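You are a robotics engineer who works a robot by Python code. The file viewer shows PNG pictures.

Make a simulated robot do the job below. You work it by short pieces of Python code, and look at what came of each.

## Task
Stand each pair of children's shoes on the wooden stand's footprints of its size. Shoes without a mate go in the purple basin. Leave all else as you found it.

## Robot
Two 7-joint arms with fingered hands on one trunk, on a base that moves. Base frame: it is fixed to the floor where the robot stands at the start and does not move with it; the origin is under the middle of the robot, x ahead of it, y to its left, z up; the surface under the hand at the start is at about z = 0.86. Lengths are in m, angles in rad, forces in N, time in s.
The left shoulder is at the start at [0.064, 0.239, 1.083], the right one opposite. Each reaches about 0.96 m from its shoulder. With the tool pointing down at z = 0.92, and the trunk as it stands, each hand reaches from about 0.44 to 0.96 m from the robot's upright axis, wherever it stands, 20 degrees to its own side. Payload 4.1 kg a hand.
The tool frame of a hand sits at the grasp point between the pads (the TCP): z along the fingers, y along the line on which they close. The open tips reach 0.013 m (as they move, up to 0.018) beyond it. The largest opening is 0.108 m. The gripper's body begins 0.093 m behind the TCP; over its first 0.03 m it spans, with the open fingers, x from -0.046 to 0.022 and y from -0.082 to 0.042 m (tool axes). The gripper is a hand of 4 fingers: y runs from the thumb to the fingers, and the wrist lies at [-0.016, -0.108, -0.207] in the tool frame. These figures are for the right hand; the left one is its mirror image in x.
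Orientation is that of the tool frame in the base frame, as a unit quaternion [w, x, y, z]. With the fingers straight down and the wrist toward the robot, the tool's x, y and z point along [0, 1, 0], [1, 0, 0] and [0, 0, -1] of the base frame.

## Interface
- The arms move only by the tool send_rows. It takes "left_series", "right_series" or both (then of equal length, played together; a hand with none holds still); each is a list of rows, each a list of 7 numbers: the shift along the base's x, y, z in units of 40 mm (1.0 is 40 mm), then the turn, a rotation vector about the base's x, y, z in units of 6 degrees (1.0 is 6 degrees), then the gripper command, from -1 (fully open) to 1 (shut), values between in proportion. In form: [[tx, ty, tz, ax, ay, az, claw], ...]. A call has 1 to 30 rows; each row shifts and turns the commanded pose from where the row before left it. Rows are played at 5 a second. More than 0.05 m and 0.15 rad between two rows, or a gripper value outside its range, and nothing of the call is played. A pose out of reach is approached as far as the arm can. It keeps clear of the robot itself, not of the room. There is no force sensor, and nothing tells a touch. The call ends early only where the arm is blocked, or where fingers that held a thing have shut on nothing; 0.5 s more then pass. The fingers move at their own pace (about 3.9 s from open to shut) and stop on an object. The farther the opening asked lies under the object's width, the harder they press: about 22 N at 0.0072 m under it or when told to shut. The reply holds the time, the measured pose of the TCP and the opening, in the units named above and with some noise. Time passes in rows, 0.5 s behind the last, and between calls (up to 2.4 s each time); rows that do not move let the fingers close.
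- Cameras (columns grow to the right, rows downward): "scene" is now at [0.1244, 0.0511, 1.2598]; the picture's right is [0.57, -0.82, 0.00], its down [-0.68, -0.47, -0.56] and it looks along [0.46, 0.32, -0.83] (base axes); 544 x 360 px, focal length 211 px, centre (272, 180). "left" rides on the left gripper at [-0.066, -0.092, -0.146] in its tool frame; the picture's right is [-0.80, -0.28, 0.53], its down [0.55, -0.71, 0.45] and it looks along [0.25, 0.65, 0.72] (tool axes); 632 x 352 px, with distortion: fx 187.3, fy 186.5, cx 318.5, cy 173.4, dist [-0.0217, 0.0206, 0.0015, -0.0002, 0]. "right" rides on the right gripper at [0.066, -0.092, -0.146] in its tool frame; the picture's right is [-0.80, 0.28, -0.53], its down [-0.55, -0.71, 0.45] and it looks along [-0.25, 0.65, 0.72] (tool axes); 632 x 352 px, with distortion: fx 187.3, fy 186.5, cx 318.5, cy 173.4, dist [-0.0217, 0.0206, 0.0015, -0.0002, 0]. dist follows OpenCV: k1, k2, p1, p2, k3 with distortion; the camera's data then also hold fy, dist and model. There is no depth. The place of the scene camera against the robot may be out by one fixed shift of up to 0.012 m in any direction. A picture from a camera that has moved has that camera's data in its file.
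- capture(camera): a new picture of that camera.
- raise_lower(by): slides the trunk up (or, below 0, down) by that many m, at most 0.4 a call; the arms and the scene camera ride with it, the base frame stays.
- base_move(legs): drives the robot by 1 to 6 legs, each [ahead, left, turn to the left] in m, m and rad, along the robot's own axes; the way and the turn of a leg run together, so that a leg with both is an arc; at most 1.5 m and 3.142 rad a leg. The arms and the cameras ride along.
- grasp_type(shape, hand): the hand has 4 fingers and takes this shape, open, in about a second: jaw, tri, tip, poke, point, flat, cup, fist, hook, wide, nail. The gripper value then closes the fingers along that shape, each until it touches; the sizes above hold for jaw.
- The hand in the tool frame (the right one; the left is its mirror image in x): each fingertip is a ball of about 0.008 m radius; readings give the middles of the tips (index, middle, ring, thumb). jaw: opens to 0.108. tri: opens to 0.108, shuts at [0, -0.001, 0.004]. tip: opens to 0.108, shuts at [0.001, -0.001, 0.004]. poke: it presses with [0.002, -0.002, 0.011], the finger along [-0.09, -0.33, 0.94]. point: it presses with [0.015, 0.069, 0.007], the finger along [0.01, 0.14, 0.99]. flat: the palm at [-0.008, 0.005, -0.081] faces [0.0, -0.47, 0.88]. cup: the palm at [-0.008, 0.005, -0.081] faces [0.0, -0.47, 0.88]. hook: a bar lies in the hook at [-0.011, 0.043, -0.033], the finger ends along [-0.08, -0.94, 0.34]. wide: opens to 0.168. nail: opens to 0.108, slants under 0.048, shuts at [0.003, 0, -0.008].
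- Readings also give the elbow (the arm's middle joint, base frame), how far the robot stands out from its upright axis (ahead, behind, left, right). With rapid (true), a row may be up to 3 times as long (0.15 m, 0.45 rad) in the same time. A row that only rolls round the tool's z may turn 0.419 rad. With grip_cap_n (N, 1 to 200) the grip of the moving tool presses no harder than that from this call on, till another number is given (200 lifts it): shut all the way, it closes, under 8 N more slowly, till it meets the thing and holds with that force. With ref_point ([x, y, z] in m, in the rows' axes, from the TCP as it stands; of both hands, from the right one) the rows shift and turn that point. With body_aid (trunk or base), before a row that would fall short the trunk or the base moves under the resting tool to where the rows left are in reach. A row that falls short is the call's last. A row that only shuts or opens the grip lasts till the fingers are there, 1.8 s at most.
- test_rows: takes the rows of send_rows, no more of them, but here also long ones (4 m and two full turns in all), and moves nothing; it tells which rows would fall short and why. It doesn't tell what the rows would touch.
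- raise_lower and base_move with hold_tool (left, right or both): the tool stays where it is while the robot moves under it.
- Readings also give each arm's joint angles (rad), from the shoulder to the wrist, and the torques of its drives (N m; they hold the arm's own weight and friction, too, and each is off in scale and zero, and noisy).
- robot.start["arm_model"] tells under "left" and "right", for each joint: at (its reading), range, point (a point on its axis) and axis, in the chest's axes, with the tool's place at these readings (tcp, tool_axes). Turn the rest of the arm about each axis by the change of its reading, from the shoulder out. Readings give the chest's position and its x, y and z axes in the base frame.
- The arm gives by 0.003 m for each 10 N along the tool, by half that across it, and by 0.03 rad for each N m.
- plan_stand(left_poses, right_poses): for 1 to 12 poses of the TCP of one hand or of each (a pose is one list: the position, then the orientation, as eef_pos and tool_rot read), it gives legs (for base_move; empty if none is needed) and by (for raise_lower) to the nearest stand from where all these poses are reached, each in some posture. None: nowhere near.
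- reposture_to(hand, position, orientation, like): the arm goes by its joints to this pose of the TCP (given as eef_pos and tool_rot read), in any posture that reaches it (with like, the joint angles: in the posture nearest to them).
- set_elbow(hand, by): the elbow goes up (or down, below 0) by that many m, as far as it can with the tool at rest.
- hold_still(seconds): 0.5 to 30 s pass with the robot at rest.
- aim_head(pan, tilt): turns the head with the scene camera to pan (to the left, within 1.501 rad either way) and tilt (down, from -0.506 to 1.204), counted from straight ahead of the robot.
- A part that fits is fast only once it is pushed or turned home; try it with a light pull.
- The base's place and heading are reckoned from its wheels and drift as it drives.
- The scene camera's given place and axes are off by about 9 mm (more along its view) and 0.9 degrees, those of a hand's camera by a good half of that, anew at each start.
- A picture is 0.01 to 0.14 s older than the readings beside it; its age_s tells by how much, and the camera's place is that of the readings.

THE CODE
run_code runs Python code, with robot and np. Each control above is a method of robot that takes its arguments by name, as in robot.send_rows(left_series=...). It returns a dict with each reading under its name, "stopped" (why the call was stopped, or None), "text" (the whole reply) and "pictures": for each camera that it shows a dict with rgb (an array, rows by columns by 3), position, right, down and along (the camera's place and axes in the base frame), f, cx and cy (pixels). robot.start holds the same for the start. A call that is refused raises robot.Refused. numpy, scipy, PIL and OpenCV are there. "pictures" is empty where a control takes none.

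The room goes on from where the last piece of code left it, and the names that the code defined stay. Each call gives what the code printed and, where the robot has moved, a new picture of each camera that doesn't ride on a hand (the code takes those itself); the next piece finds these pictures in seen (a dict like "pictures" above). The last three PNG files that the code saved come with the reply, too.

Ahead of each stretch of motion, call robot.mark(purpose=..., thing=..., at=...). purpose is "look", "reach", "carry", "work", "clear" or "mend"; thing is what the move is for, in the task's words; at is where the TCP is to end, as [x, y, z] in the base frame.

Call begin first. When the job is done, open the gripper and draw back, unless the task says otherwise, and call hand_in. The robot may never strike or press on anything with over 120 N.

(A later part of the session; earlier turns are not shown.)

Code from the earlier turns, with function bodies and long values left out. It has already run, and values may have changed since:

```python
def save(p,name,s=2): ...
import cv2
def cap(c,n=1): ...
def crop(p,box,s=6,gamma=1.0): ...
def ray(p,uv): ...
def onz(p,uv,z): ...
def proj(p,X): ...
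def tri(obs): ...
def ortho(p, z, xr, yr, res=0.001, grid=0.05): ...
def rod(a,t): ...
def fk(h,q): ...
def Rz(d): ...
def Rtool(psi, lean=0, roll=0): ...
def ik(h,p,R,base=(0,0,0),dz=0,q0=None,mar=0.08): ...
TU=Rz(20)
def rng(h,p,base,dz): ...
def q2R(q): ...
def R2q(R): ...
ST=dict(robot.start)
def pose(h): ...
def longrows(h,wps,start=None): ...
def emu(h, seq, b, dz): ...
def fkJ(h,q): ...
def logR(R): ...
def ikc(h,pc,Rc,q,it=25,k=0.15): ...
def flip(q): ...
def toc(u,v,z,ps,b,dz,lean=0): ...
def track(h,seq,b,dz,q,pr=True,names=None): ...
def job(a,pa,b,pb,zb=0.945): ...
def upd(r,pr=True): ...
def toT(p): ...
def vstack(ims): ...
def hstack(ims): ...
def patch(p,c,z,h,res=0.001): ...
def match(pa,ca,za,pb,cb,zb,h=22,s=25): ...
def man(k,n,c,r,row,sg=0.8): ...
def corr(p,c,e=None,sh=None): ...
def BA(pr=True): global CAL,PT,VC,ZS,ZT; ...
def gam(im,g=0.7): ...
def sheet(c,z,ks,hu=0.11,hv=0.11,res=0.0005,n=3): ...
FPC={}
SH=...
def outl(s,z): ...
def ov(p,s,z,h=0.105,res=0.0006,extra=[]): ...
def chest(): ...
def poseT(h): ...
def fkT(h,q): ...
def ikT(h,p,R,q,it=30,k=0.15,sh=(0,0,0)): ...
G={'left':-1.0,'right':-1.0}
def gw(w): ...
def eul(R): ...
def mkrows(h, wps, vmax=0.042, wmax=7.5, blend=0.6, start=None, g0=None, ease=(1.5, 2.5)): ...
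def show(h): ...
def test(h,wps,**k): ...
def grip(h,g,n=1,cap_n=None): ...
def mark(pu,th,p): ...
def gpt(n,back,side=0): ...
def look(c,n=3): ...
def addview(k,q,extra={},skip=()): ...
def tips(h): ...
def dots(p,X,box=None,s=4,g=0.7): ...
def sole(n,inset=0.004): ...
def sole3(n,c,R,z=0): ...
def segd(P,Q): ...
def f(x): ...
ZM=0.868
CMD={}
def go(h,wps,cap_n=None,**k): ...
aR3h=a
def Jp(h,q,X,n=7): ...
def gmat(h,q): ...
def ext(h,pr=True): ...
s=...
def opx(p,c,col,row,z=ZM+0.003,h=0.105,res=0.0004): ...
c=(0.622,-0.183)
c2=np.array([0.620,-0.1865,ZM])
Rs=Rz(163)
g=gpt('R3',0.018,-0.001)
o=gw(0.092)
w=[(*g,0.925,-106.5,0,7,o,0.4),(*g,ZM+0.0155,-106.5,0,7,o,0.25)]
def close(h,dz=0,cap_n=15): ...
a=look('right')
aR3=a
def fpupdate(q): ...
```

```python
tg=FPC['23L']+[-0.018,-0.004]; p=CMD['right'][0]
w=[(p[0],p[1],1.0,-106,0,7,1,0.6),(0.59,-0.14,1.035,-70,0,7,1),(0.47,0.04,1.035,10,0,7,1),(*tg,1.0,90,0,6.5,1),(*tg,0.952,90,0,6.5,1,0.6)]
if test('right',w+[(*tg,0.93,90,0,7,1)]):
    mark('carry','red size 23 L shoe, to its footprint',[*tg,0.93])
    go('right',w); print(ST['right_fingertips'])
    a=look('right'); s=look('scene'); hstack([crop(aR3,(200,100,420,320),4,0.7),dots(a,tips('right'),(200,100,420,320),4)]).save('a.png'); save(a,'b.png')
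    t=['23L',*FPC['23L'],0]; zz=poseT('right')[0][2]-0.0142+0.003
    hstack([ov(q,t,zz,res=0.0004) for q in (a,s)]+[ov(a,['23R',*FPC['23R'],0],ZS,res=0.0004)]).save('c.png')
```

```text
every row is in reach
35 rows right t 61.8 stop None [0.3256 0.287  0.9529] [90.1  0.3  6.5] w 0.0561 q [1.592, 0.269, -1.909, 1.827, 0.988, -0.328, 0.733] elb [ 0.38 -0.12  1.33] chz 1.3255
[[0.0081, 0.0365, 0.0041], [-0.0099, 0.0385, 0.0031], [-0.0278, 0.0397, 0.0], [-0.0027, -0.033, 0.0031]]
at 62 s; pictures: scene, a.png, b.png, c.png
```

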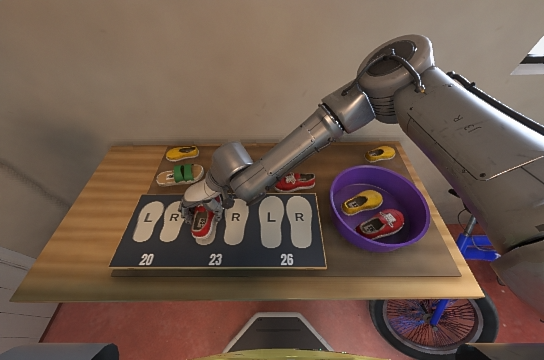

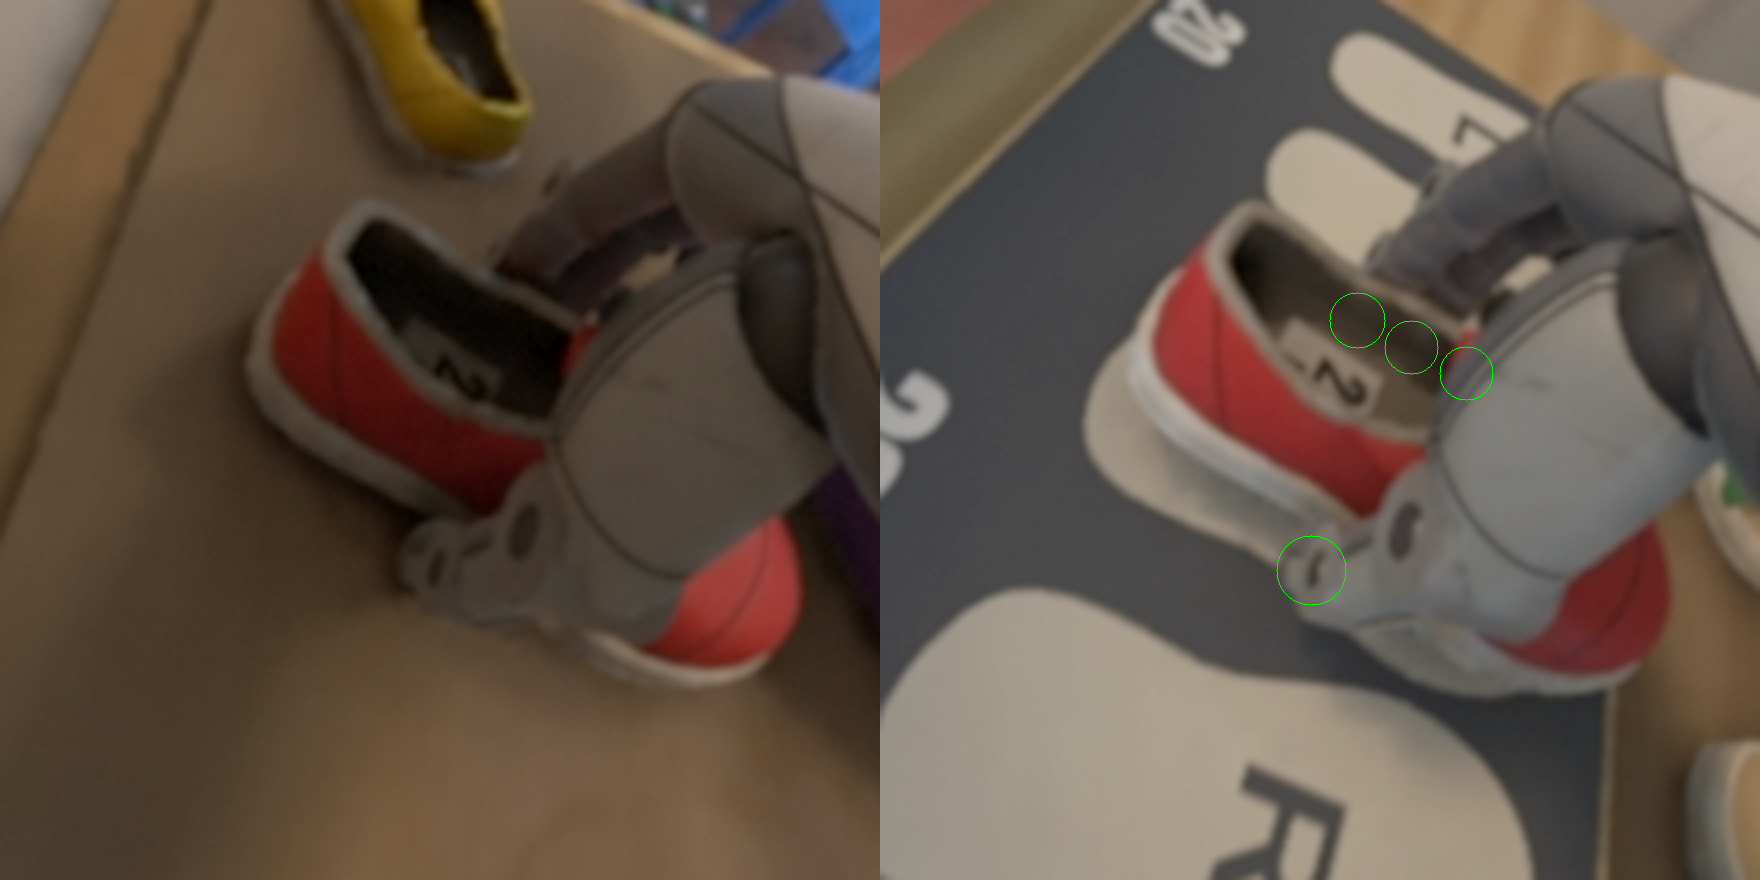

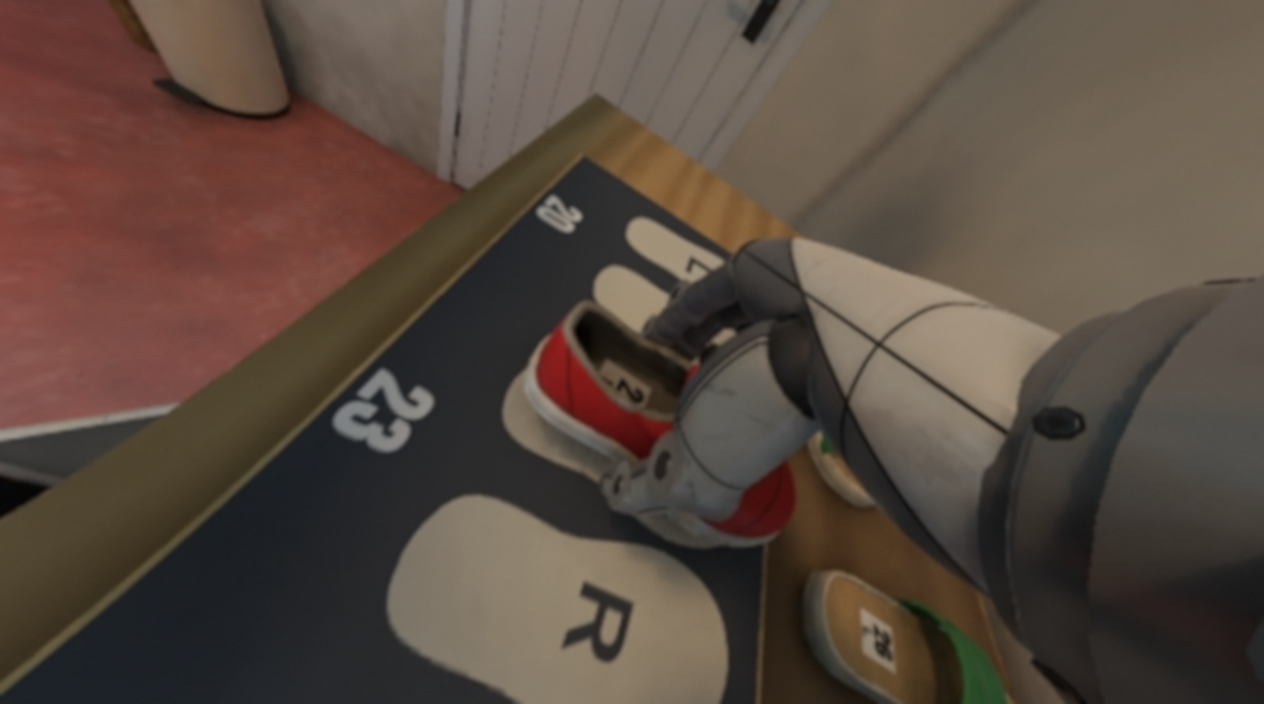

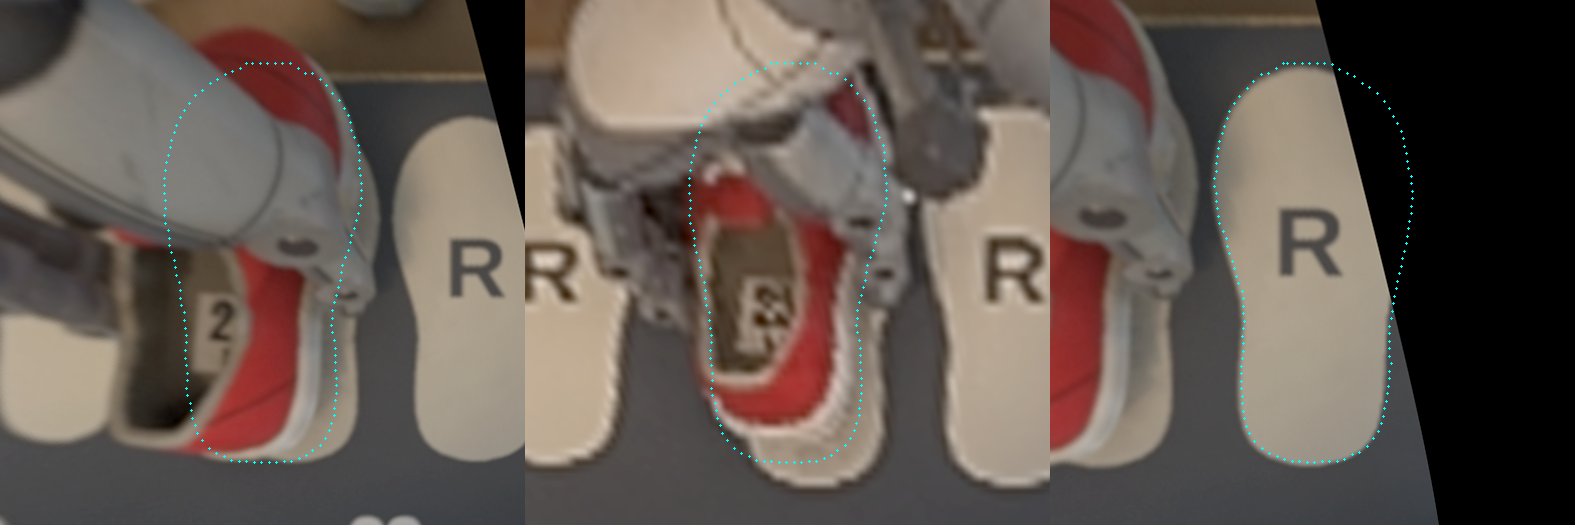

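```python
addview('R6',a,{'G2lab':'L0'},skip=('l2','h2','t2'))
tg=tg+[-0.002,-0.002]
if go('right',[(*tg,0.930,91,0,6.5,1,0.25)]):
    ext('right',False)
    a=look('right',1); i1=dots(a,tips('right'),(200,100,420,320),4)
    mark('clear','red size 23 L shoe on its footprint',[*tg,1.0])
    grip('right',gw(0.084))
    a=look('right'); s=look('scene'); hstack([i1,dots(a,tips('right'),(200,100,420,320),4)]).save('a.png')
    hstack([ov(q,t,ZS+0.002,res=0.0004) for q in (a,s)]).save('c.png')
BA(); fpupdate(VC['S1'])
```

```text
R6 [('l3', [-1.1, 1.3]), ('h0', [-1.5, 1.8]), ('h1', [-1.2, 2.2]), ('h3', [-1.1, 1.7]), ('n0', [-1.5, 2.0]), ('n1', [-1.3, 1.6]), ('G2lab', [-2.3, 0.6])]
5 rows right t 63.3 stop None [0.3254 0.2856 0.9299] [91.2  0.1  6.1] w 0.0561 q [1.552, 0.25, -1.929, 1.796, 0.963, -0.319, 0.707] elb [ 0.37 -0.12  1.31] chz 1.3255
tcp [-0.1  1.4 -1.8] 2.3
right t 64.9 stop None [0.3254 0.2858 0.9302] [91.2  0.1  6.1] w 0.0869 q [1.552, 0.25, -1.927, 1.796, 0.963, -0.321, 0.707] elb [ 0.37 -0.12  1.31] chz 1.3255
[[0.0094, 0.0504, 0.0048], [-0.0093, 0.05, 0.004], [-0.0271, 0.0512, 0.0005], [-0.0068, -0.0497, 0.0029]]
rms 0.7355253340159973 ZS,ZT 0.9149462887788649 0.865440937908725 [0.00247249 0.00352424] pt sd [0.00104472 0.00094566 0.00248946]
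{'S': array([-0.0016,  0.0014, -0.0025, -0.0103, -0.0136,  0.0135]), 'L': array([ 0.001 ,  0.0032,  0.0017, -0.0061, -0.0056,  0.0007]), 'R': array([ 0.0008,  0.0016, -0.0066, -0.0016,  0.0019, -0.0017]), 'sh': array([-0.001 ,  0.0028, -0.0002]), 'e': {0: array([-0.00009665, -0.00150772,  0.00098758])}}
{'20L': array([0.3432, 0.4828]), '20R': array([0.3435, 0.4025]), '23L': array([0.3438, 0.2918]), '23R': array([0.3438, 0.2075]), '26L': array([0.344 , 0.0955]), '26R': array([0.344 , 0.0073])}
at 65 s; pictures: scene, a.png, c.png
```

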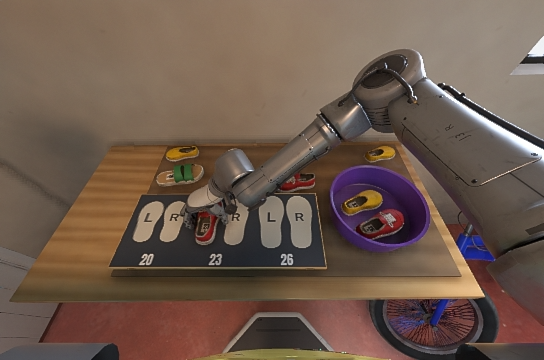

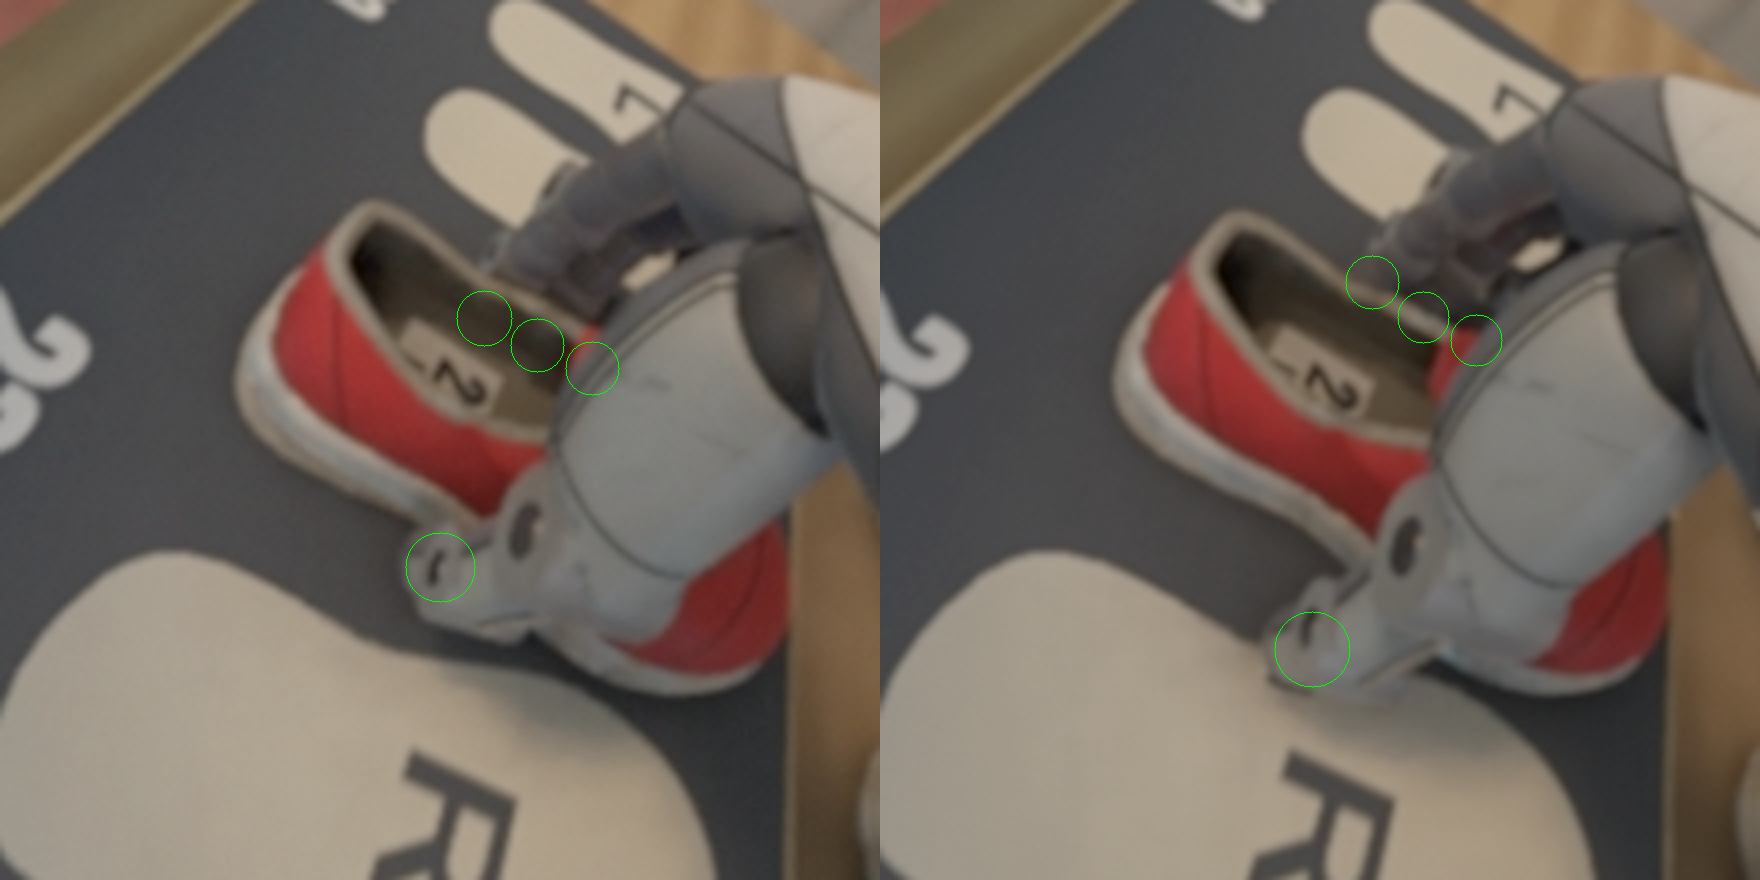

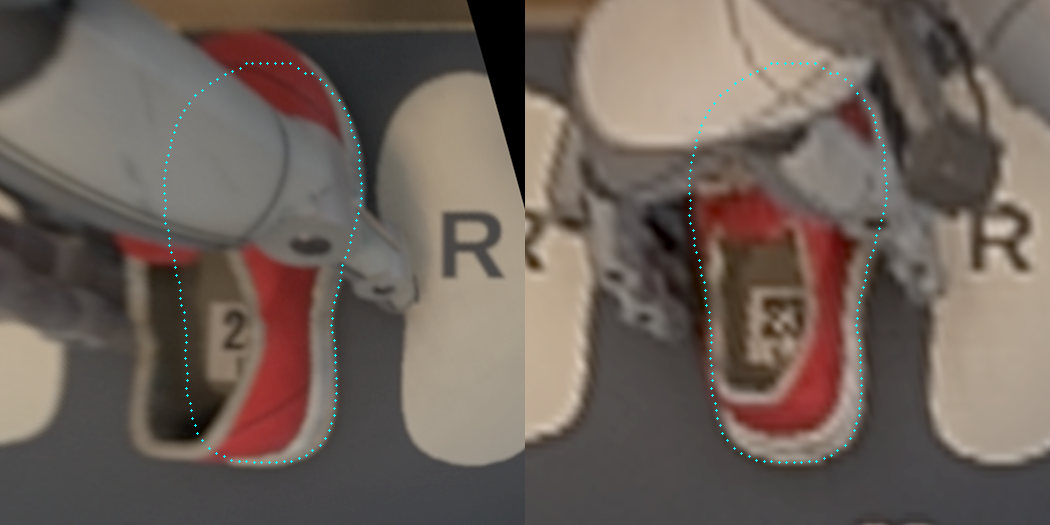

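```python
print('wall mark',tri([(VC['S0'],(866/3,50/3)),(VC['L0'],(760/2,78/2)),(VC['S1'],(910/3,275/3)),(VC['R2'],(730/2,195/2))]))
SH['Y3']=['20L',0.662,-0.3555,-72]
g=gpt('Y3',0.008,0.000); p=CMD['right'][0]; o=gw(0.08); o0=G['right']
w=[(p[0],p[1],1.01,91,0,6.5,o0,0.6),(0.45,0.05,1.035,60,0,7,o),(g[0]-0.02,g[1],1.02,18,0,8,o),(*g,0.95,18,0,8,o,0.8)]
if test('right',w+[(*g,0.881,18,0,8,o)]):
    mark('reach','yellow size 20 shoe at the far right',[*g,0.881])
    go('right',w); print(ST['stands out'])
    a=look('right'); s=look('scene'); dots(a,tips('right'),(150,60,470,352),4).save('a.png')
    hstack([ov(q,SH['Y3'],ZM+0.002,res=0.0004) for q in (a,aR3h)]+[ov(s,['23L',*FPC['23L'],0],ZS+0.002,res=0.0004)]).save('b.png')
```

```text
wall mark (array([0.7281, 0.0545, 1.0876]), array([0.0716, 0.078 , 0.0763, 0.0655]))
every row is in reach
25 rows right t 71.0 stop None [ 0.6593 -0.3469  0.9495] [17.9  0.2  8. ] w 0.0812 q [1.26, 1.093, -1.702, 1.23, 2.023, -0.401, -0.119] elb [ 0.27 -0.43  1.33] chz 1.3264
[0.839, 0.289, 0.689, 0.58]
at 71 s; pictures: scene, a.png, b.png
```

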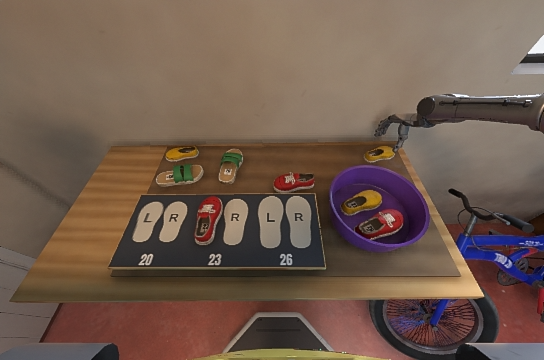

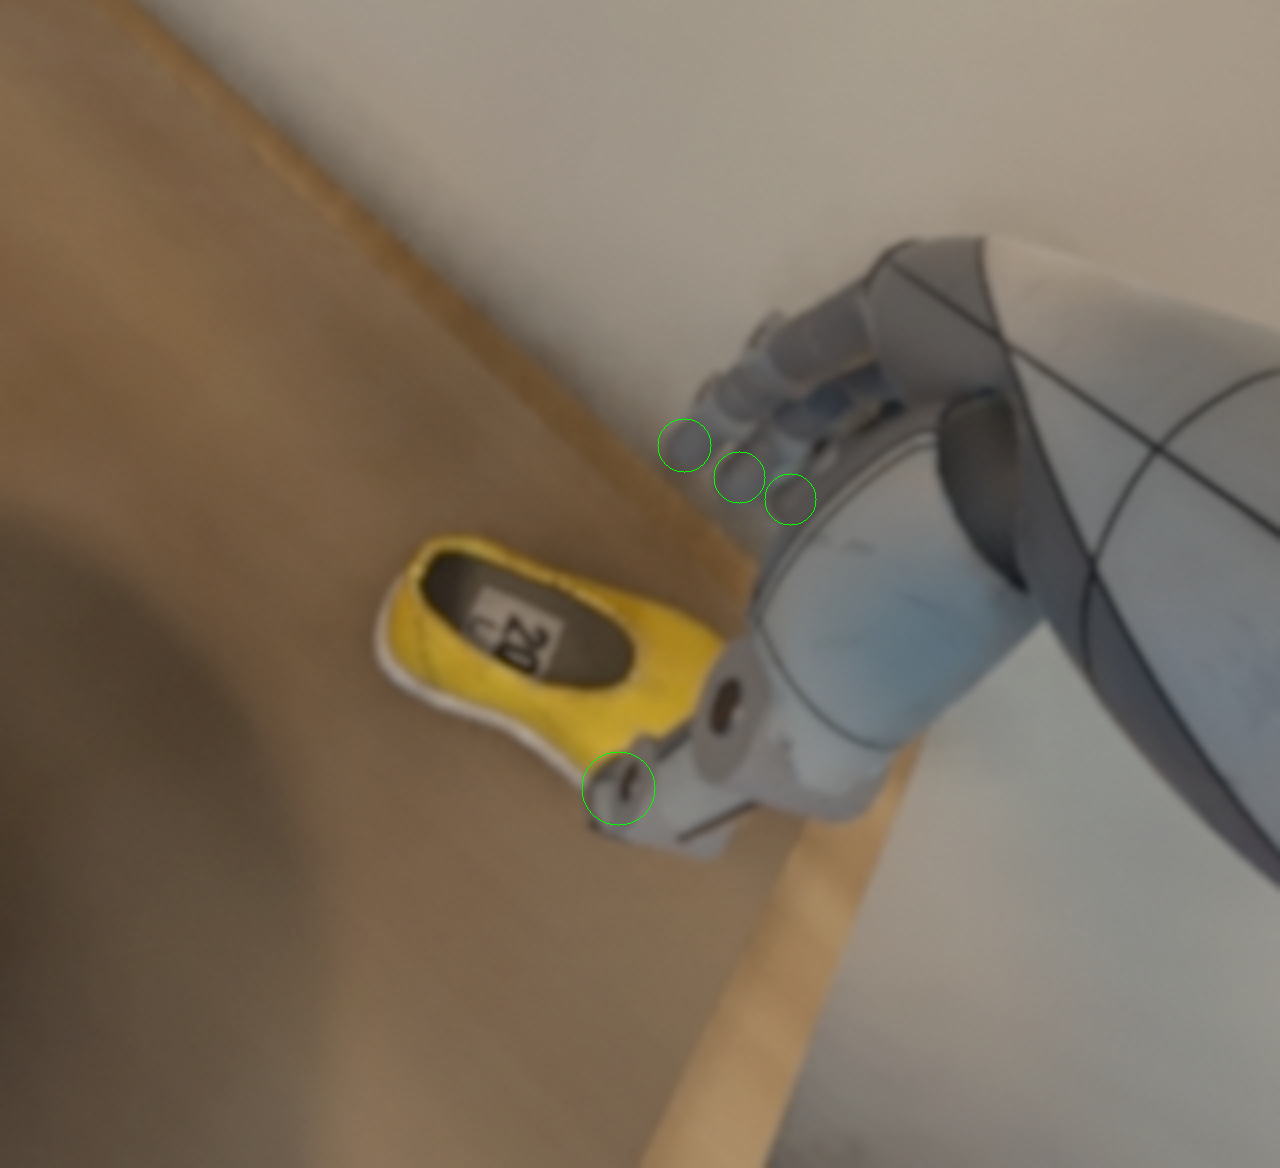

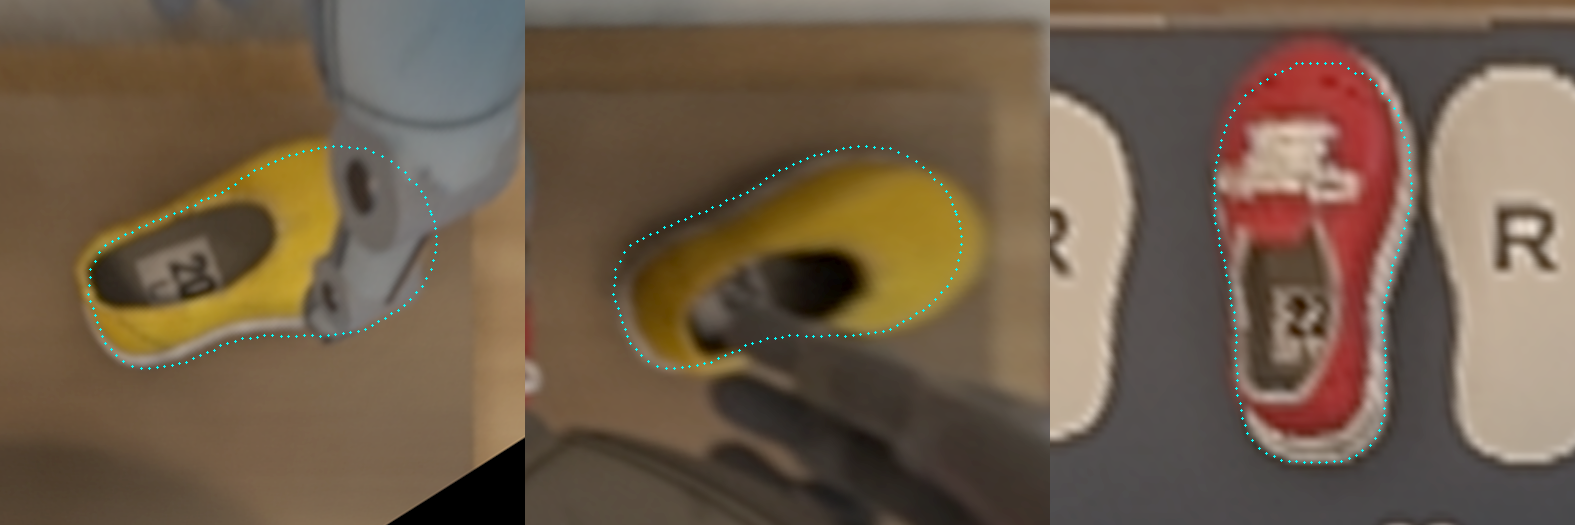

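```python
aY3h=a
print('wall mark',tri([(VC['S0'],(866/3,50/3)),(VC['L0'],(760/2,78/2))]),tri([(VC['S1'],(910/3,275/3)),(VC['R2'],(730/2,195/2))]))
tg=FPC['20L']+[-0.008,0]
test('right',[(*g,0.881,18,0,8,o),(*g,1.02,18,0,8,o),(0.48,0.1,1.04,55,0,8,o),(*tg,1.03,90,0,8,o),(*tg,0.929,90,0,8,o)])
print(ikT('right',[*tg,0.929],Rtool(90,0,8),[1.552,0.25,-1.927,1.796,0.963,-0.321,0.707])[:3])
g2=gpt('R2',0.018,0.0); t2=FPC['23R']+[-0.018,0.003]; g1=gpt('Y1',0.008); t1=FPC['20R']
test('left',[(0.45,0.25,1.08,0,0,-7,o),(*g2,0.97,4,0,-7,o),(*g2,0.882,4,0,-7,o),(*g2,1.0,4,0,-7,o),(*t2,1.02,-90,0,-7,o),(*t2,0.93,-90,0,-7,o),(*t2,1.02,-90,0,-7,o),(*g1,1.0,7,0,-7,o),(*g1,0.881,7,0,-7,o),(*g1,1.0,7,0,-7,o),(*t1,1.02,-90,0,-7,o),(*t1,0.93,-90,0,-7,o)])
q,e,m,pts=ikT('left',[*g2,0.882],Rtool(4,0,-7),[1.1,0.0,-1.5,1.3,0.6,-1.0,1.5]); print(q.round(2),e,m,pts[3])
```

```text
wall mark (array([0.7517, 0.1256, 1.0554]), array([0.006, 0.006])) (array([ 0.7468, -0.0199,  1.103 ]), array([0.001, 0.001]))
right hand would fall short: row 5 (row 5: the arm would meet the robot's body; short by 0.089 m and 0.0 rad; the last pose is in reach with the trunk moved by -0.1 m; with body_aid the robot looks for a place from which the rows are in reach)
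(array([ 1.43579808, -0.31306579, -1.53028494,  0.949825  ,  1.60405713, -0.66254183, -0.06978819]), np.float64(7.364997711839307e-12), np.float64(0.08836421244815046))
left hand would fall short: row 1, 2, 3, 4, 5, 6, 7, 8, 9, 10, 11, 12 (row 1: joint 1, 2 at its end (1 is at the shoulder); short by 0.029 m and 0.0 rad; another posture of the arm reaches the last pose; with body_aid the robot looks for a place from which the rows are in reach)
[ 0.98  0.33 -1.46  1.6   0.33 -1.31  1.78] 1.5696630778146598e-15 0.6958755211870746 [0.30653678 0.35080082 1.13060914]
at 71 s; pictures: scene
```

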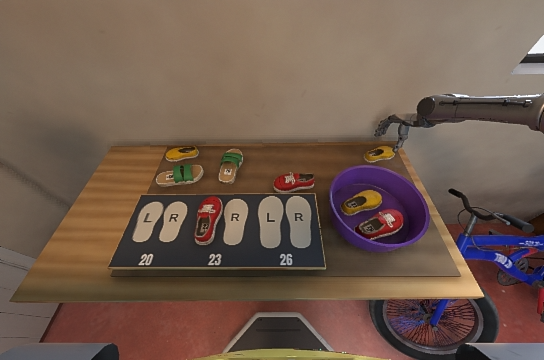

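```python
SH['R2']=['23R',0.5145,0.0135,94]
g2=gpt('R2',0.018,0.0); p=[*g2,1.01]
q,e,m,pts=ikT('left',p,Rtool(4,0,-7),[1.15,0.4,-1.5,1.8,0.45,-1.3,1.75],k=0.03); print(q.round(2),e,m)
qa=np.array(ST['left_joint angles']); path=np.array([fkT('left',qa+(q-qa)*t)[0] for t in np.linspace(0,1,11)]); print(path.round(2))
if path[:,0].max()<0.6 and path[:,2].min()>1.0:
    mark('reach','red size 23 R shoe',[*g2,0.882])
    r=upd(robot.reposture_to(hand='left',position=list(map(float,TU@p)),orientation=R2q(TU@Rtool(4,0,-7)),like=list(map(float,q))),False); show('left'); show('right')
    a=look('left'); dots(a,tips('left'),None,2).save('a.png'); addview('L2',a,skip=('l2','h2','t2'))
    hstack([ov(q,SH['R2'],ZM+0.003,res=0.0004) for q in (a,VC['R2'],VC['R0'])]).save('b.png')
```

```text
[ 1.22  0.44 -1.43  1.85  0.57 -1.46  1.84] 4.951473335488086e-16 0.5463204492556517
[[ 0.27  0.65  1.37]
 [ 0.31  0.66  1.3 ]
 [ 0.35  0.64  1.24]
 [ 0.4   0.59  1.18]
 [ 0.46  0.52  1.13]
 [ 0.5   0.44  1.09]
 [ 0.53  0.34  1.06]
 [ 0.55  0.24  1.04]
 [ 0.55  0.14  1.03]
 [ 0.53  0.06  1.02]
 [ 0.52 -0.    1.01]]
left t 75.6 stop None [ 0.5159 -0.0037  1.0096] [ 4.   0.1 -7.1] w 0.1078 q [1.18, 0.429, -1.384, 1.862, 0.541, -1.508, 1.805] elb [0.34 0.37 1.21] chz 1.3263
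right t 75.6 stop None [ 0.6605 -0.3499  0.9476] [17.9  0.1  8.1] w 0.0812 q [1.265, 1.098, -1.71, 1.243, 2.019, -0.394, -0.11] elb [ 0.27 -0.43  1.33] chz 1.3263
L2 []
at 76 s; pictures: scene, a.png, b.png
```

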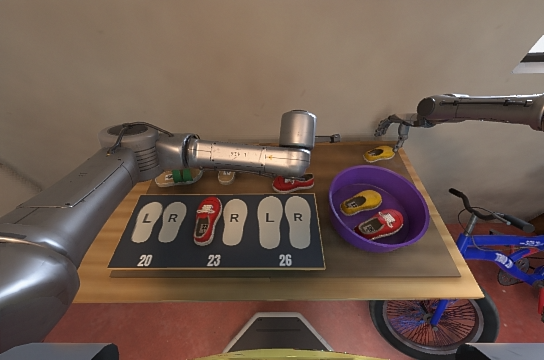

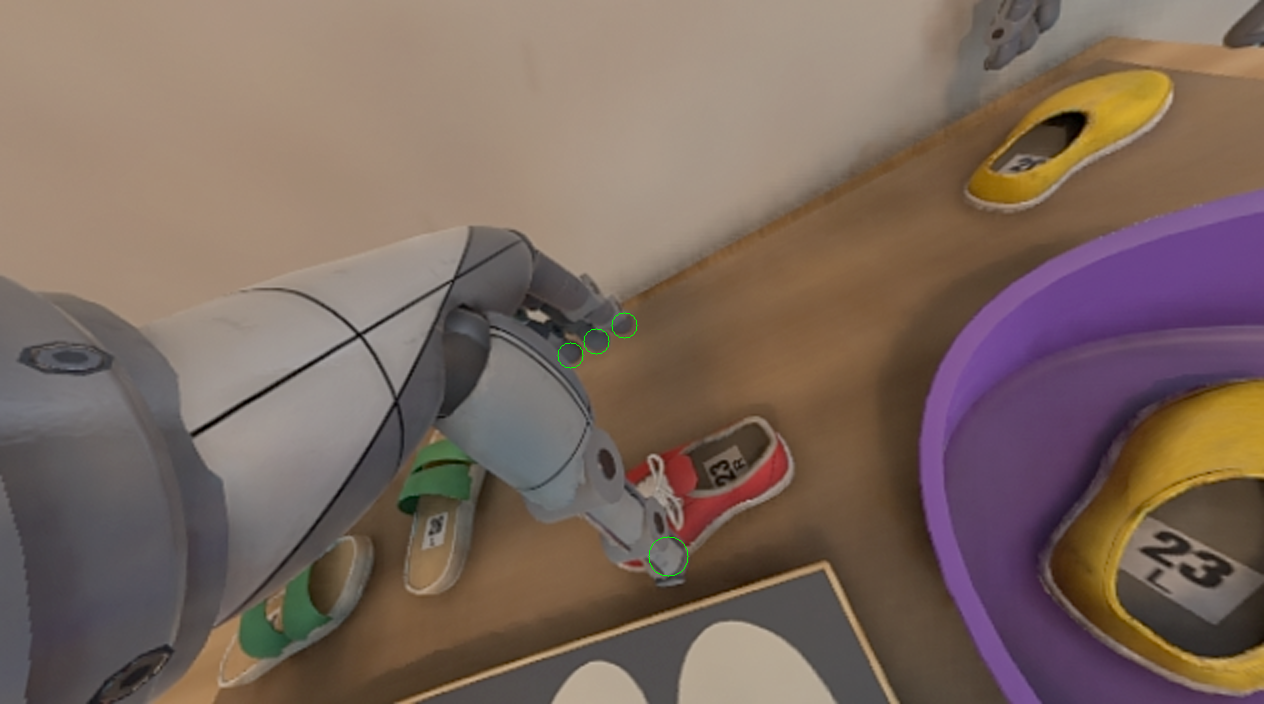

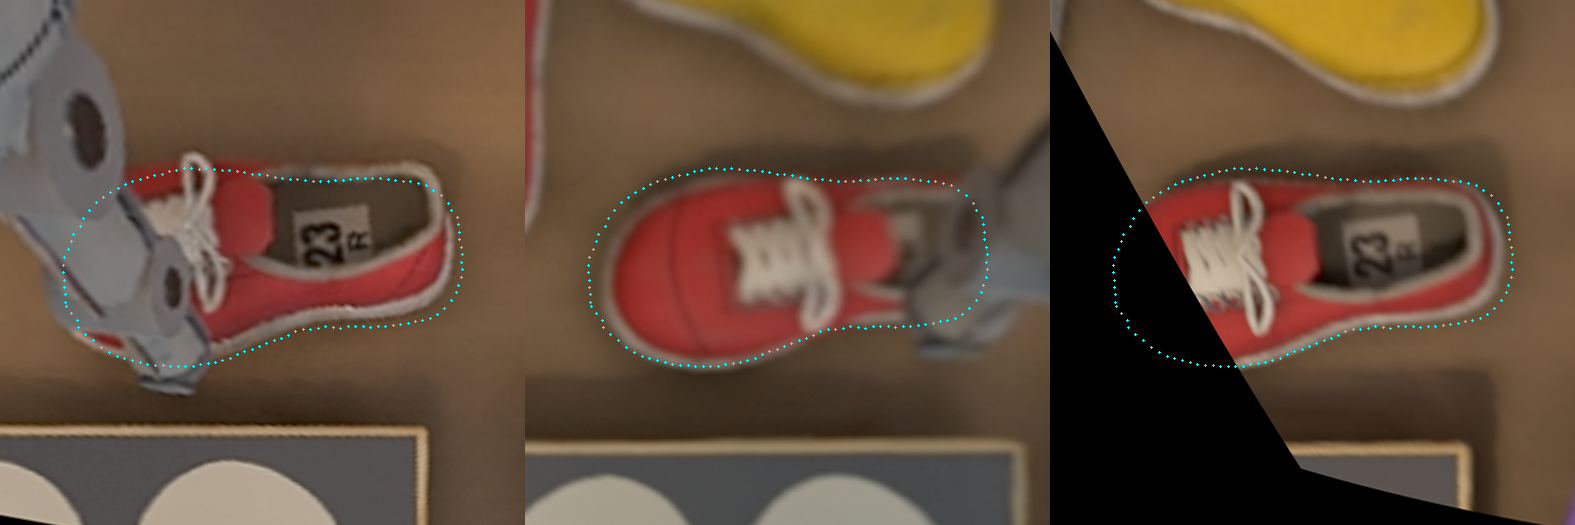

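```python
SH['R2']=['23R',0.5158,0.0135,94.5]
g2=gpt('R2',0.019,-0.001); o=gw(0.092); t2=FPC['23R']+[-0.019,0.003]
w=[(*g2,0.94,4.5,0,-7,o,0.6),(*g2,0.8825,4.5,0,-7,o,0.3)]
if test('left',w+[(*g2,1.02,4,0,-7,o),(*t2,1.03,-90,0,-7,o),(*t2,0.93,-90,0,-7,o)]):
    ok=go('left',w); ext('left',False)
    a=look('left'); i1=dots(a,tips('left'),(212,100,432,320),4)
    if ok:
        close('left'); a=look('left'); aR2=a; PK=poseT('left')
    hstack([i1,dots(a,tips('left'),(212,100,432,320),4)]).save('a.png'); ov(a,SH['R2'],ZM+0.003,res=0.0004).save('b.png')
```

```text
every row is in reach
10 rows left t 77.9 stop None [ 0.5167 -0.0059  0.8826] [ 4.5  0.  -6.8] w 0.0913 q [1.038, 0.342, -1.52, 1.628, 0.361, -1.316, 1.847] elb [0.32 0.35 1.15] chz 1.3265
tcp [-1.3 -0.6  3.3] 2.5
left t 80.8 stop None [ 0.5169 -0.0056  0.8825] [ 4.5 -0.1 -6.6] w 0.0539 q [1.038, 0.342, -1.52, 1.628, 0.365, -1.316, 1.847] elb [0.32 0.35 1.15] chz 1.3264
[[-0.0096, 0.0327, 0.0035], [0.0083, 0.0349, 0.0044], [0.027, 0.0355, -0.0006], [0.0039, -0.0369, 0.0023]]
at 81 s; pictures: scene, a.png, b.png
```

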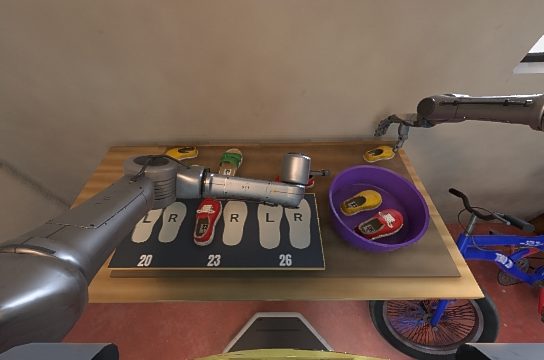

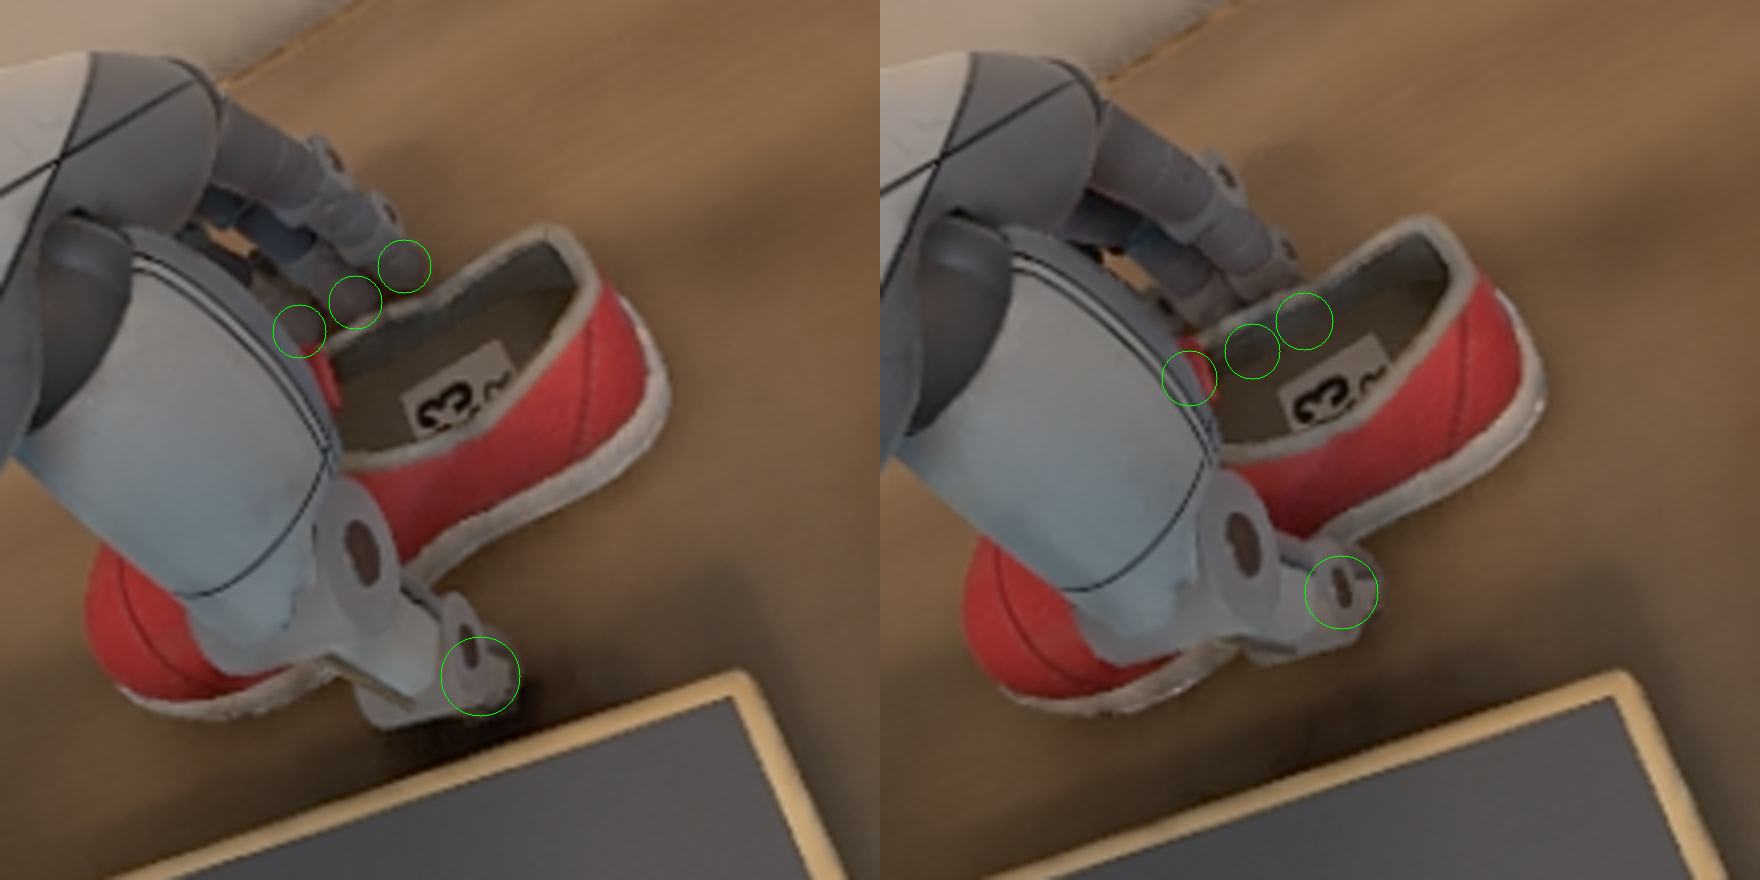

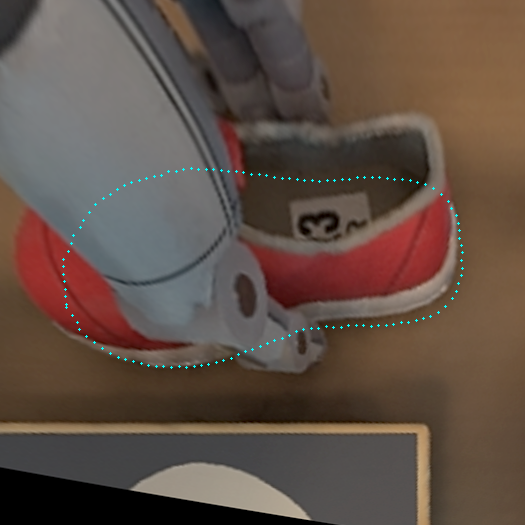

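```python
tg=FPC['23R']+[-0.020,-0.001]; p=CMD['left'][0]
w=[(p[0],p[1],0.975,4.5,0,-7,1,0.6),(0.47,0.04,1.015,-25,0,-7,1),(tg[0]+0.01,tg[1]-0.02,1.01,-88,0,-7,1),(*tg,0.985,-90,0,-7,1,0.6),(*tg,0.955,-90,0,-7,1,0.5)]
if test('left',w+[(*tg,0.93,-90,0,-7,1)]):
    mark('carry','red size 23 R shoe, to its footprint',[*tg,0.93])
    go('left',w); print(ST['left_fingertips'])
    a=look('left'); s=look('scene'); hstack([crop(aR2,(212,100,432,320),4,0.7),dots(a,tips('left'),(212,100,432,320),4)]).save('a.png'); save(a,'b.png')
    t=['23R',*FPC['23R'],0]; zz=poseT('left')[0][2]-0.0145+0.003
    hstack([ov(q,t,zz,res=0.0004) for q in (a,s)]+[ov(a,['26L',*FPC['26L'],0],ZS,res=0.0004,extra=[t])]).save('c.png')
    addview('L3',a,skip=('l2','h2','t2','l3','h3','t3'))
```

```text
every row is in reach
21 rows left t 86.2 stop None [0.3241 0.2058 0.9556] [-89.8  -0.1  -7.2] w 0.0536 q [1.388, 1.131, -1.902, 2.304, 1.47, -0.389, -0.236] elb [0.26 0.58 1.36] chz 1.3259
[[-0.0096, 0.0327, 0.0035], [0.0102, 0.0349, 0.0043], [0.0269, 0.035, 0.0003], [0.0039, -0.0369, 0.0023]]
L3 [('h4', [1.3, -0.8]), ('h5', [1.0, -1.6]), ('n1', [1.2, -0.1]), ('n2', [0.8, -1.1])]
at 86 s; pictures: scene, a.png, b.png, c.png
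```

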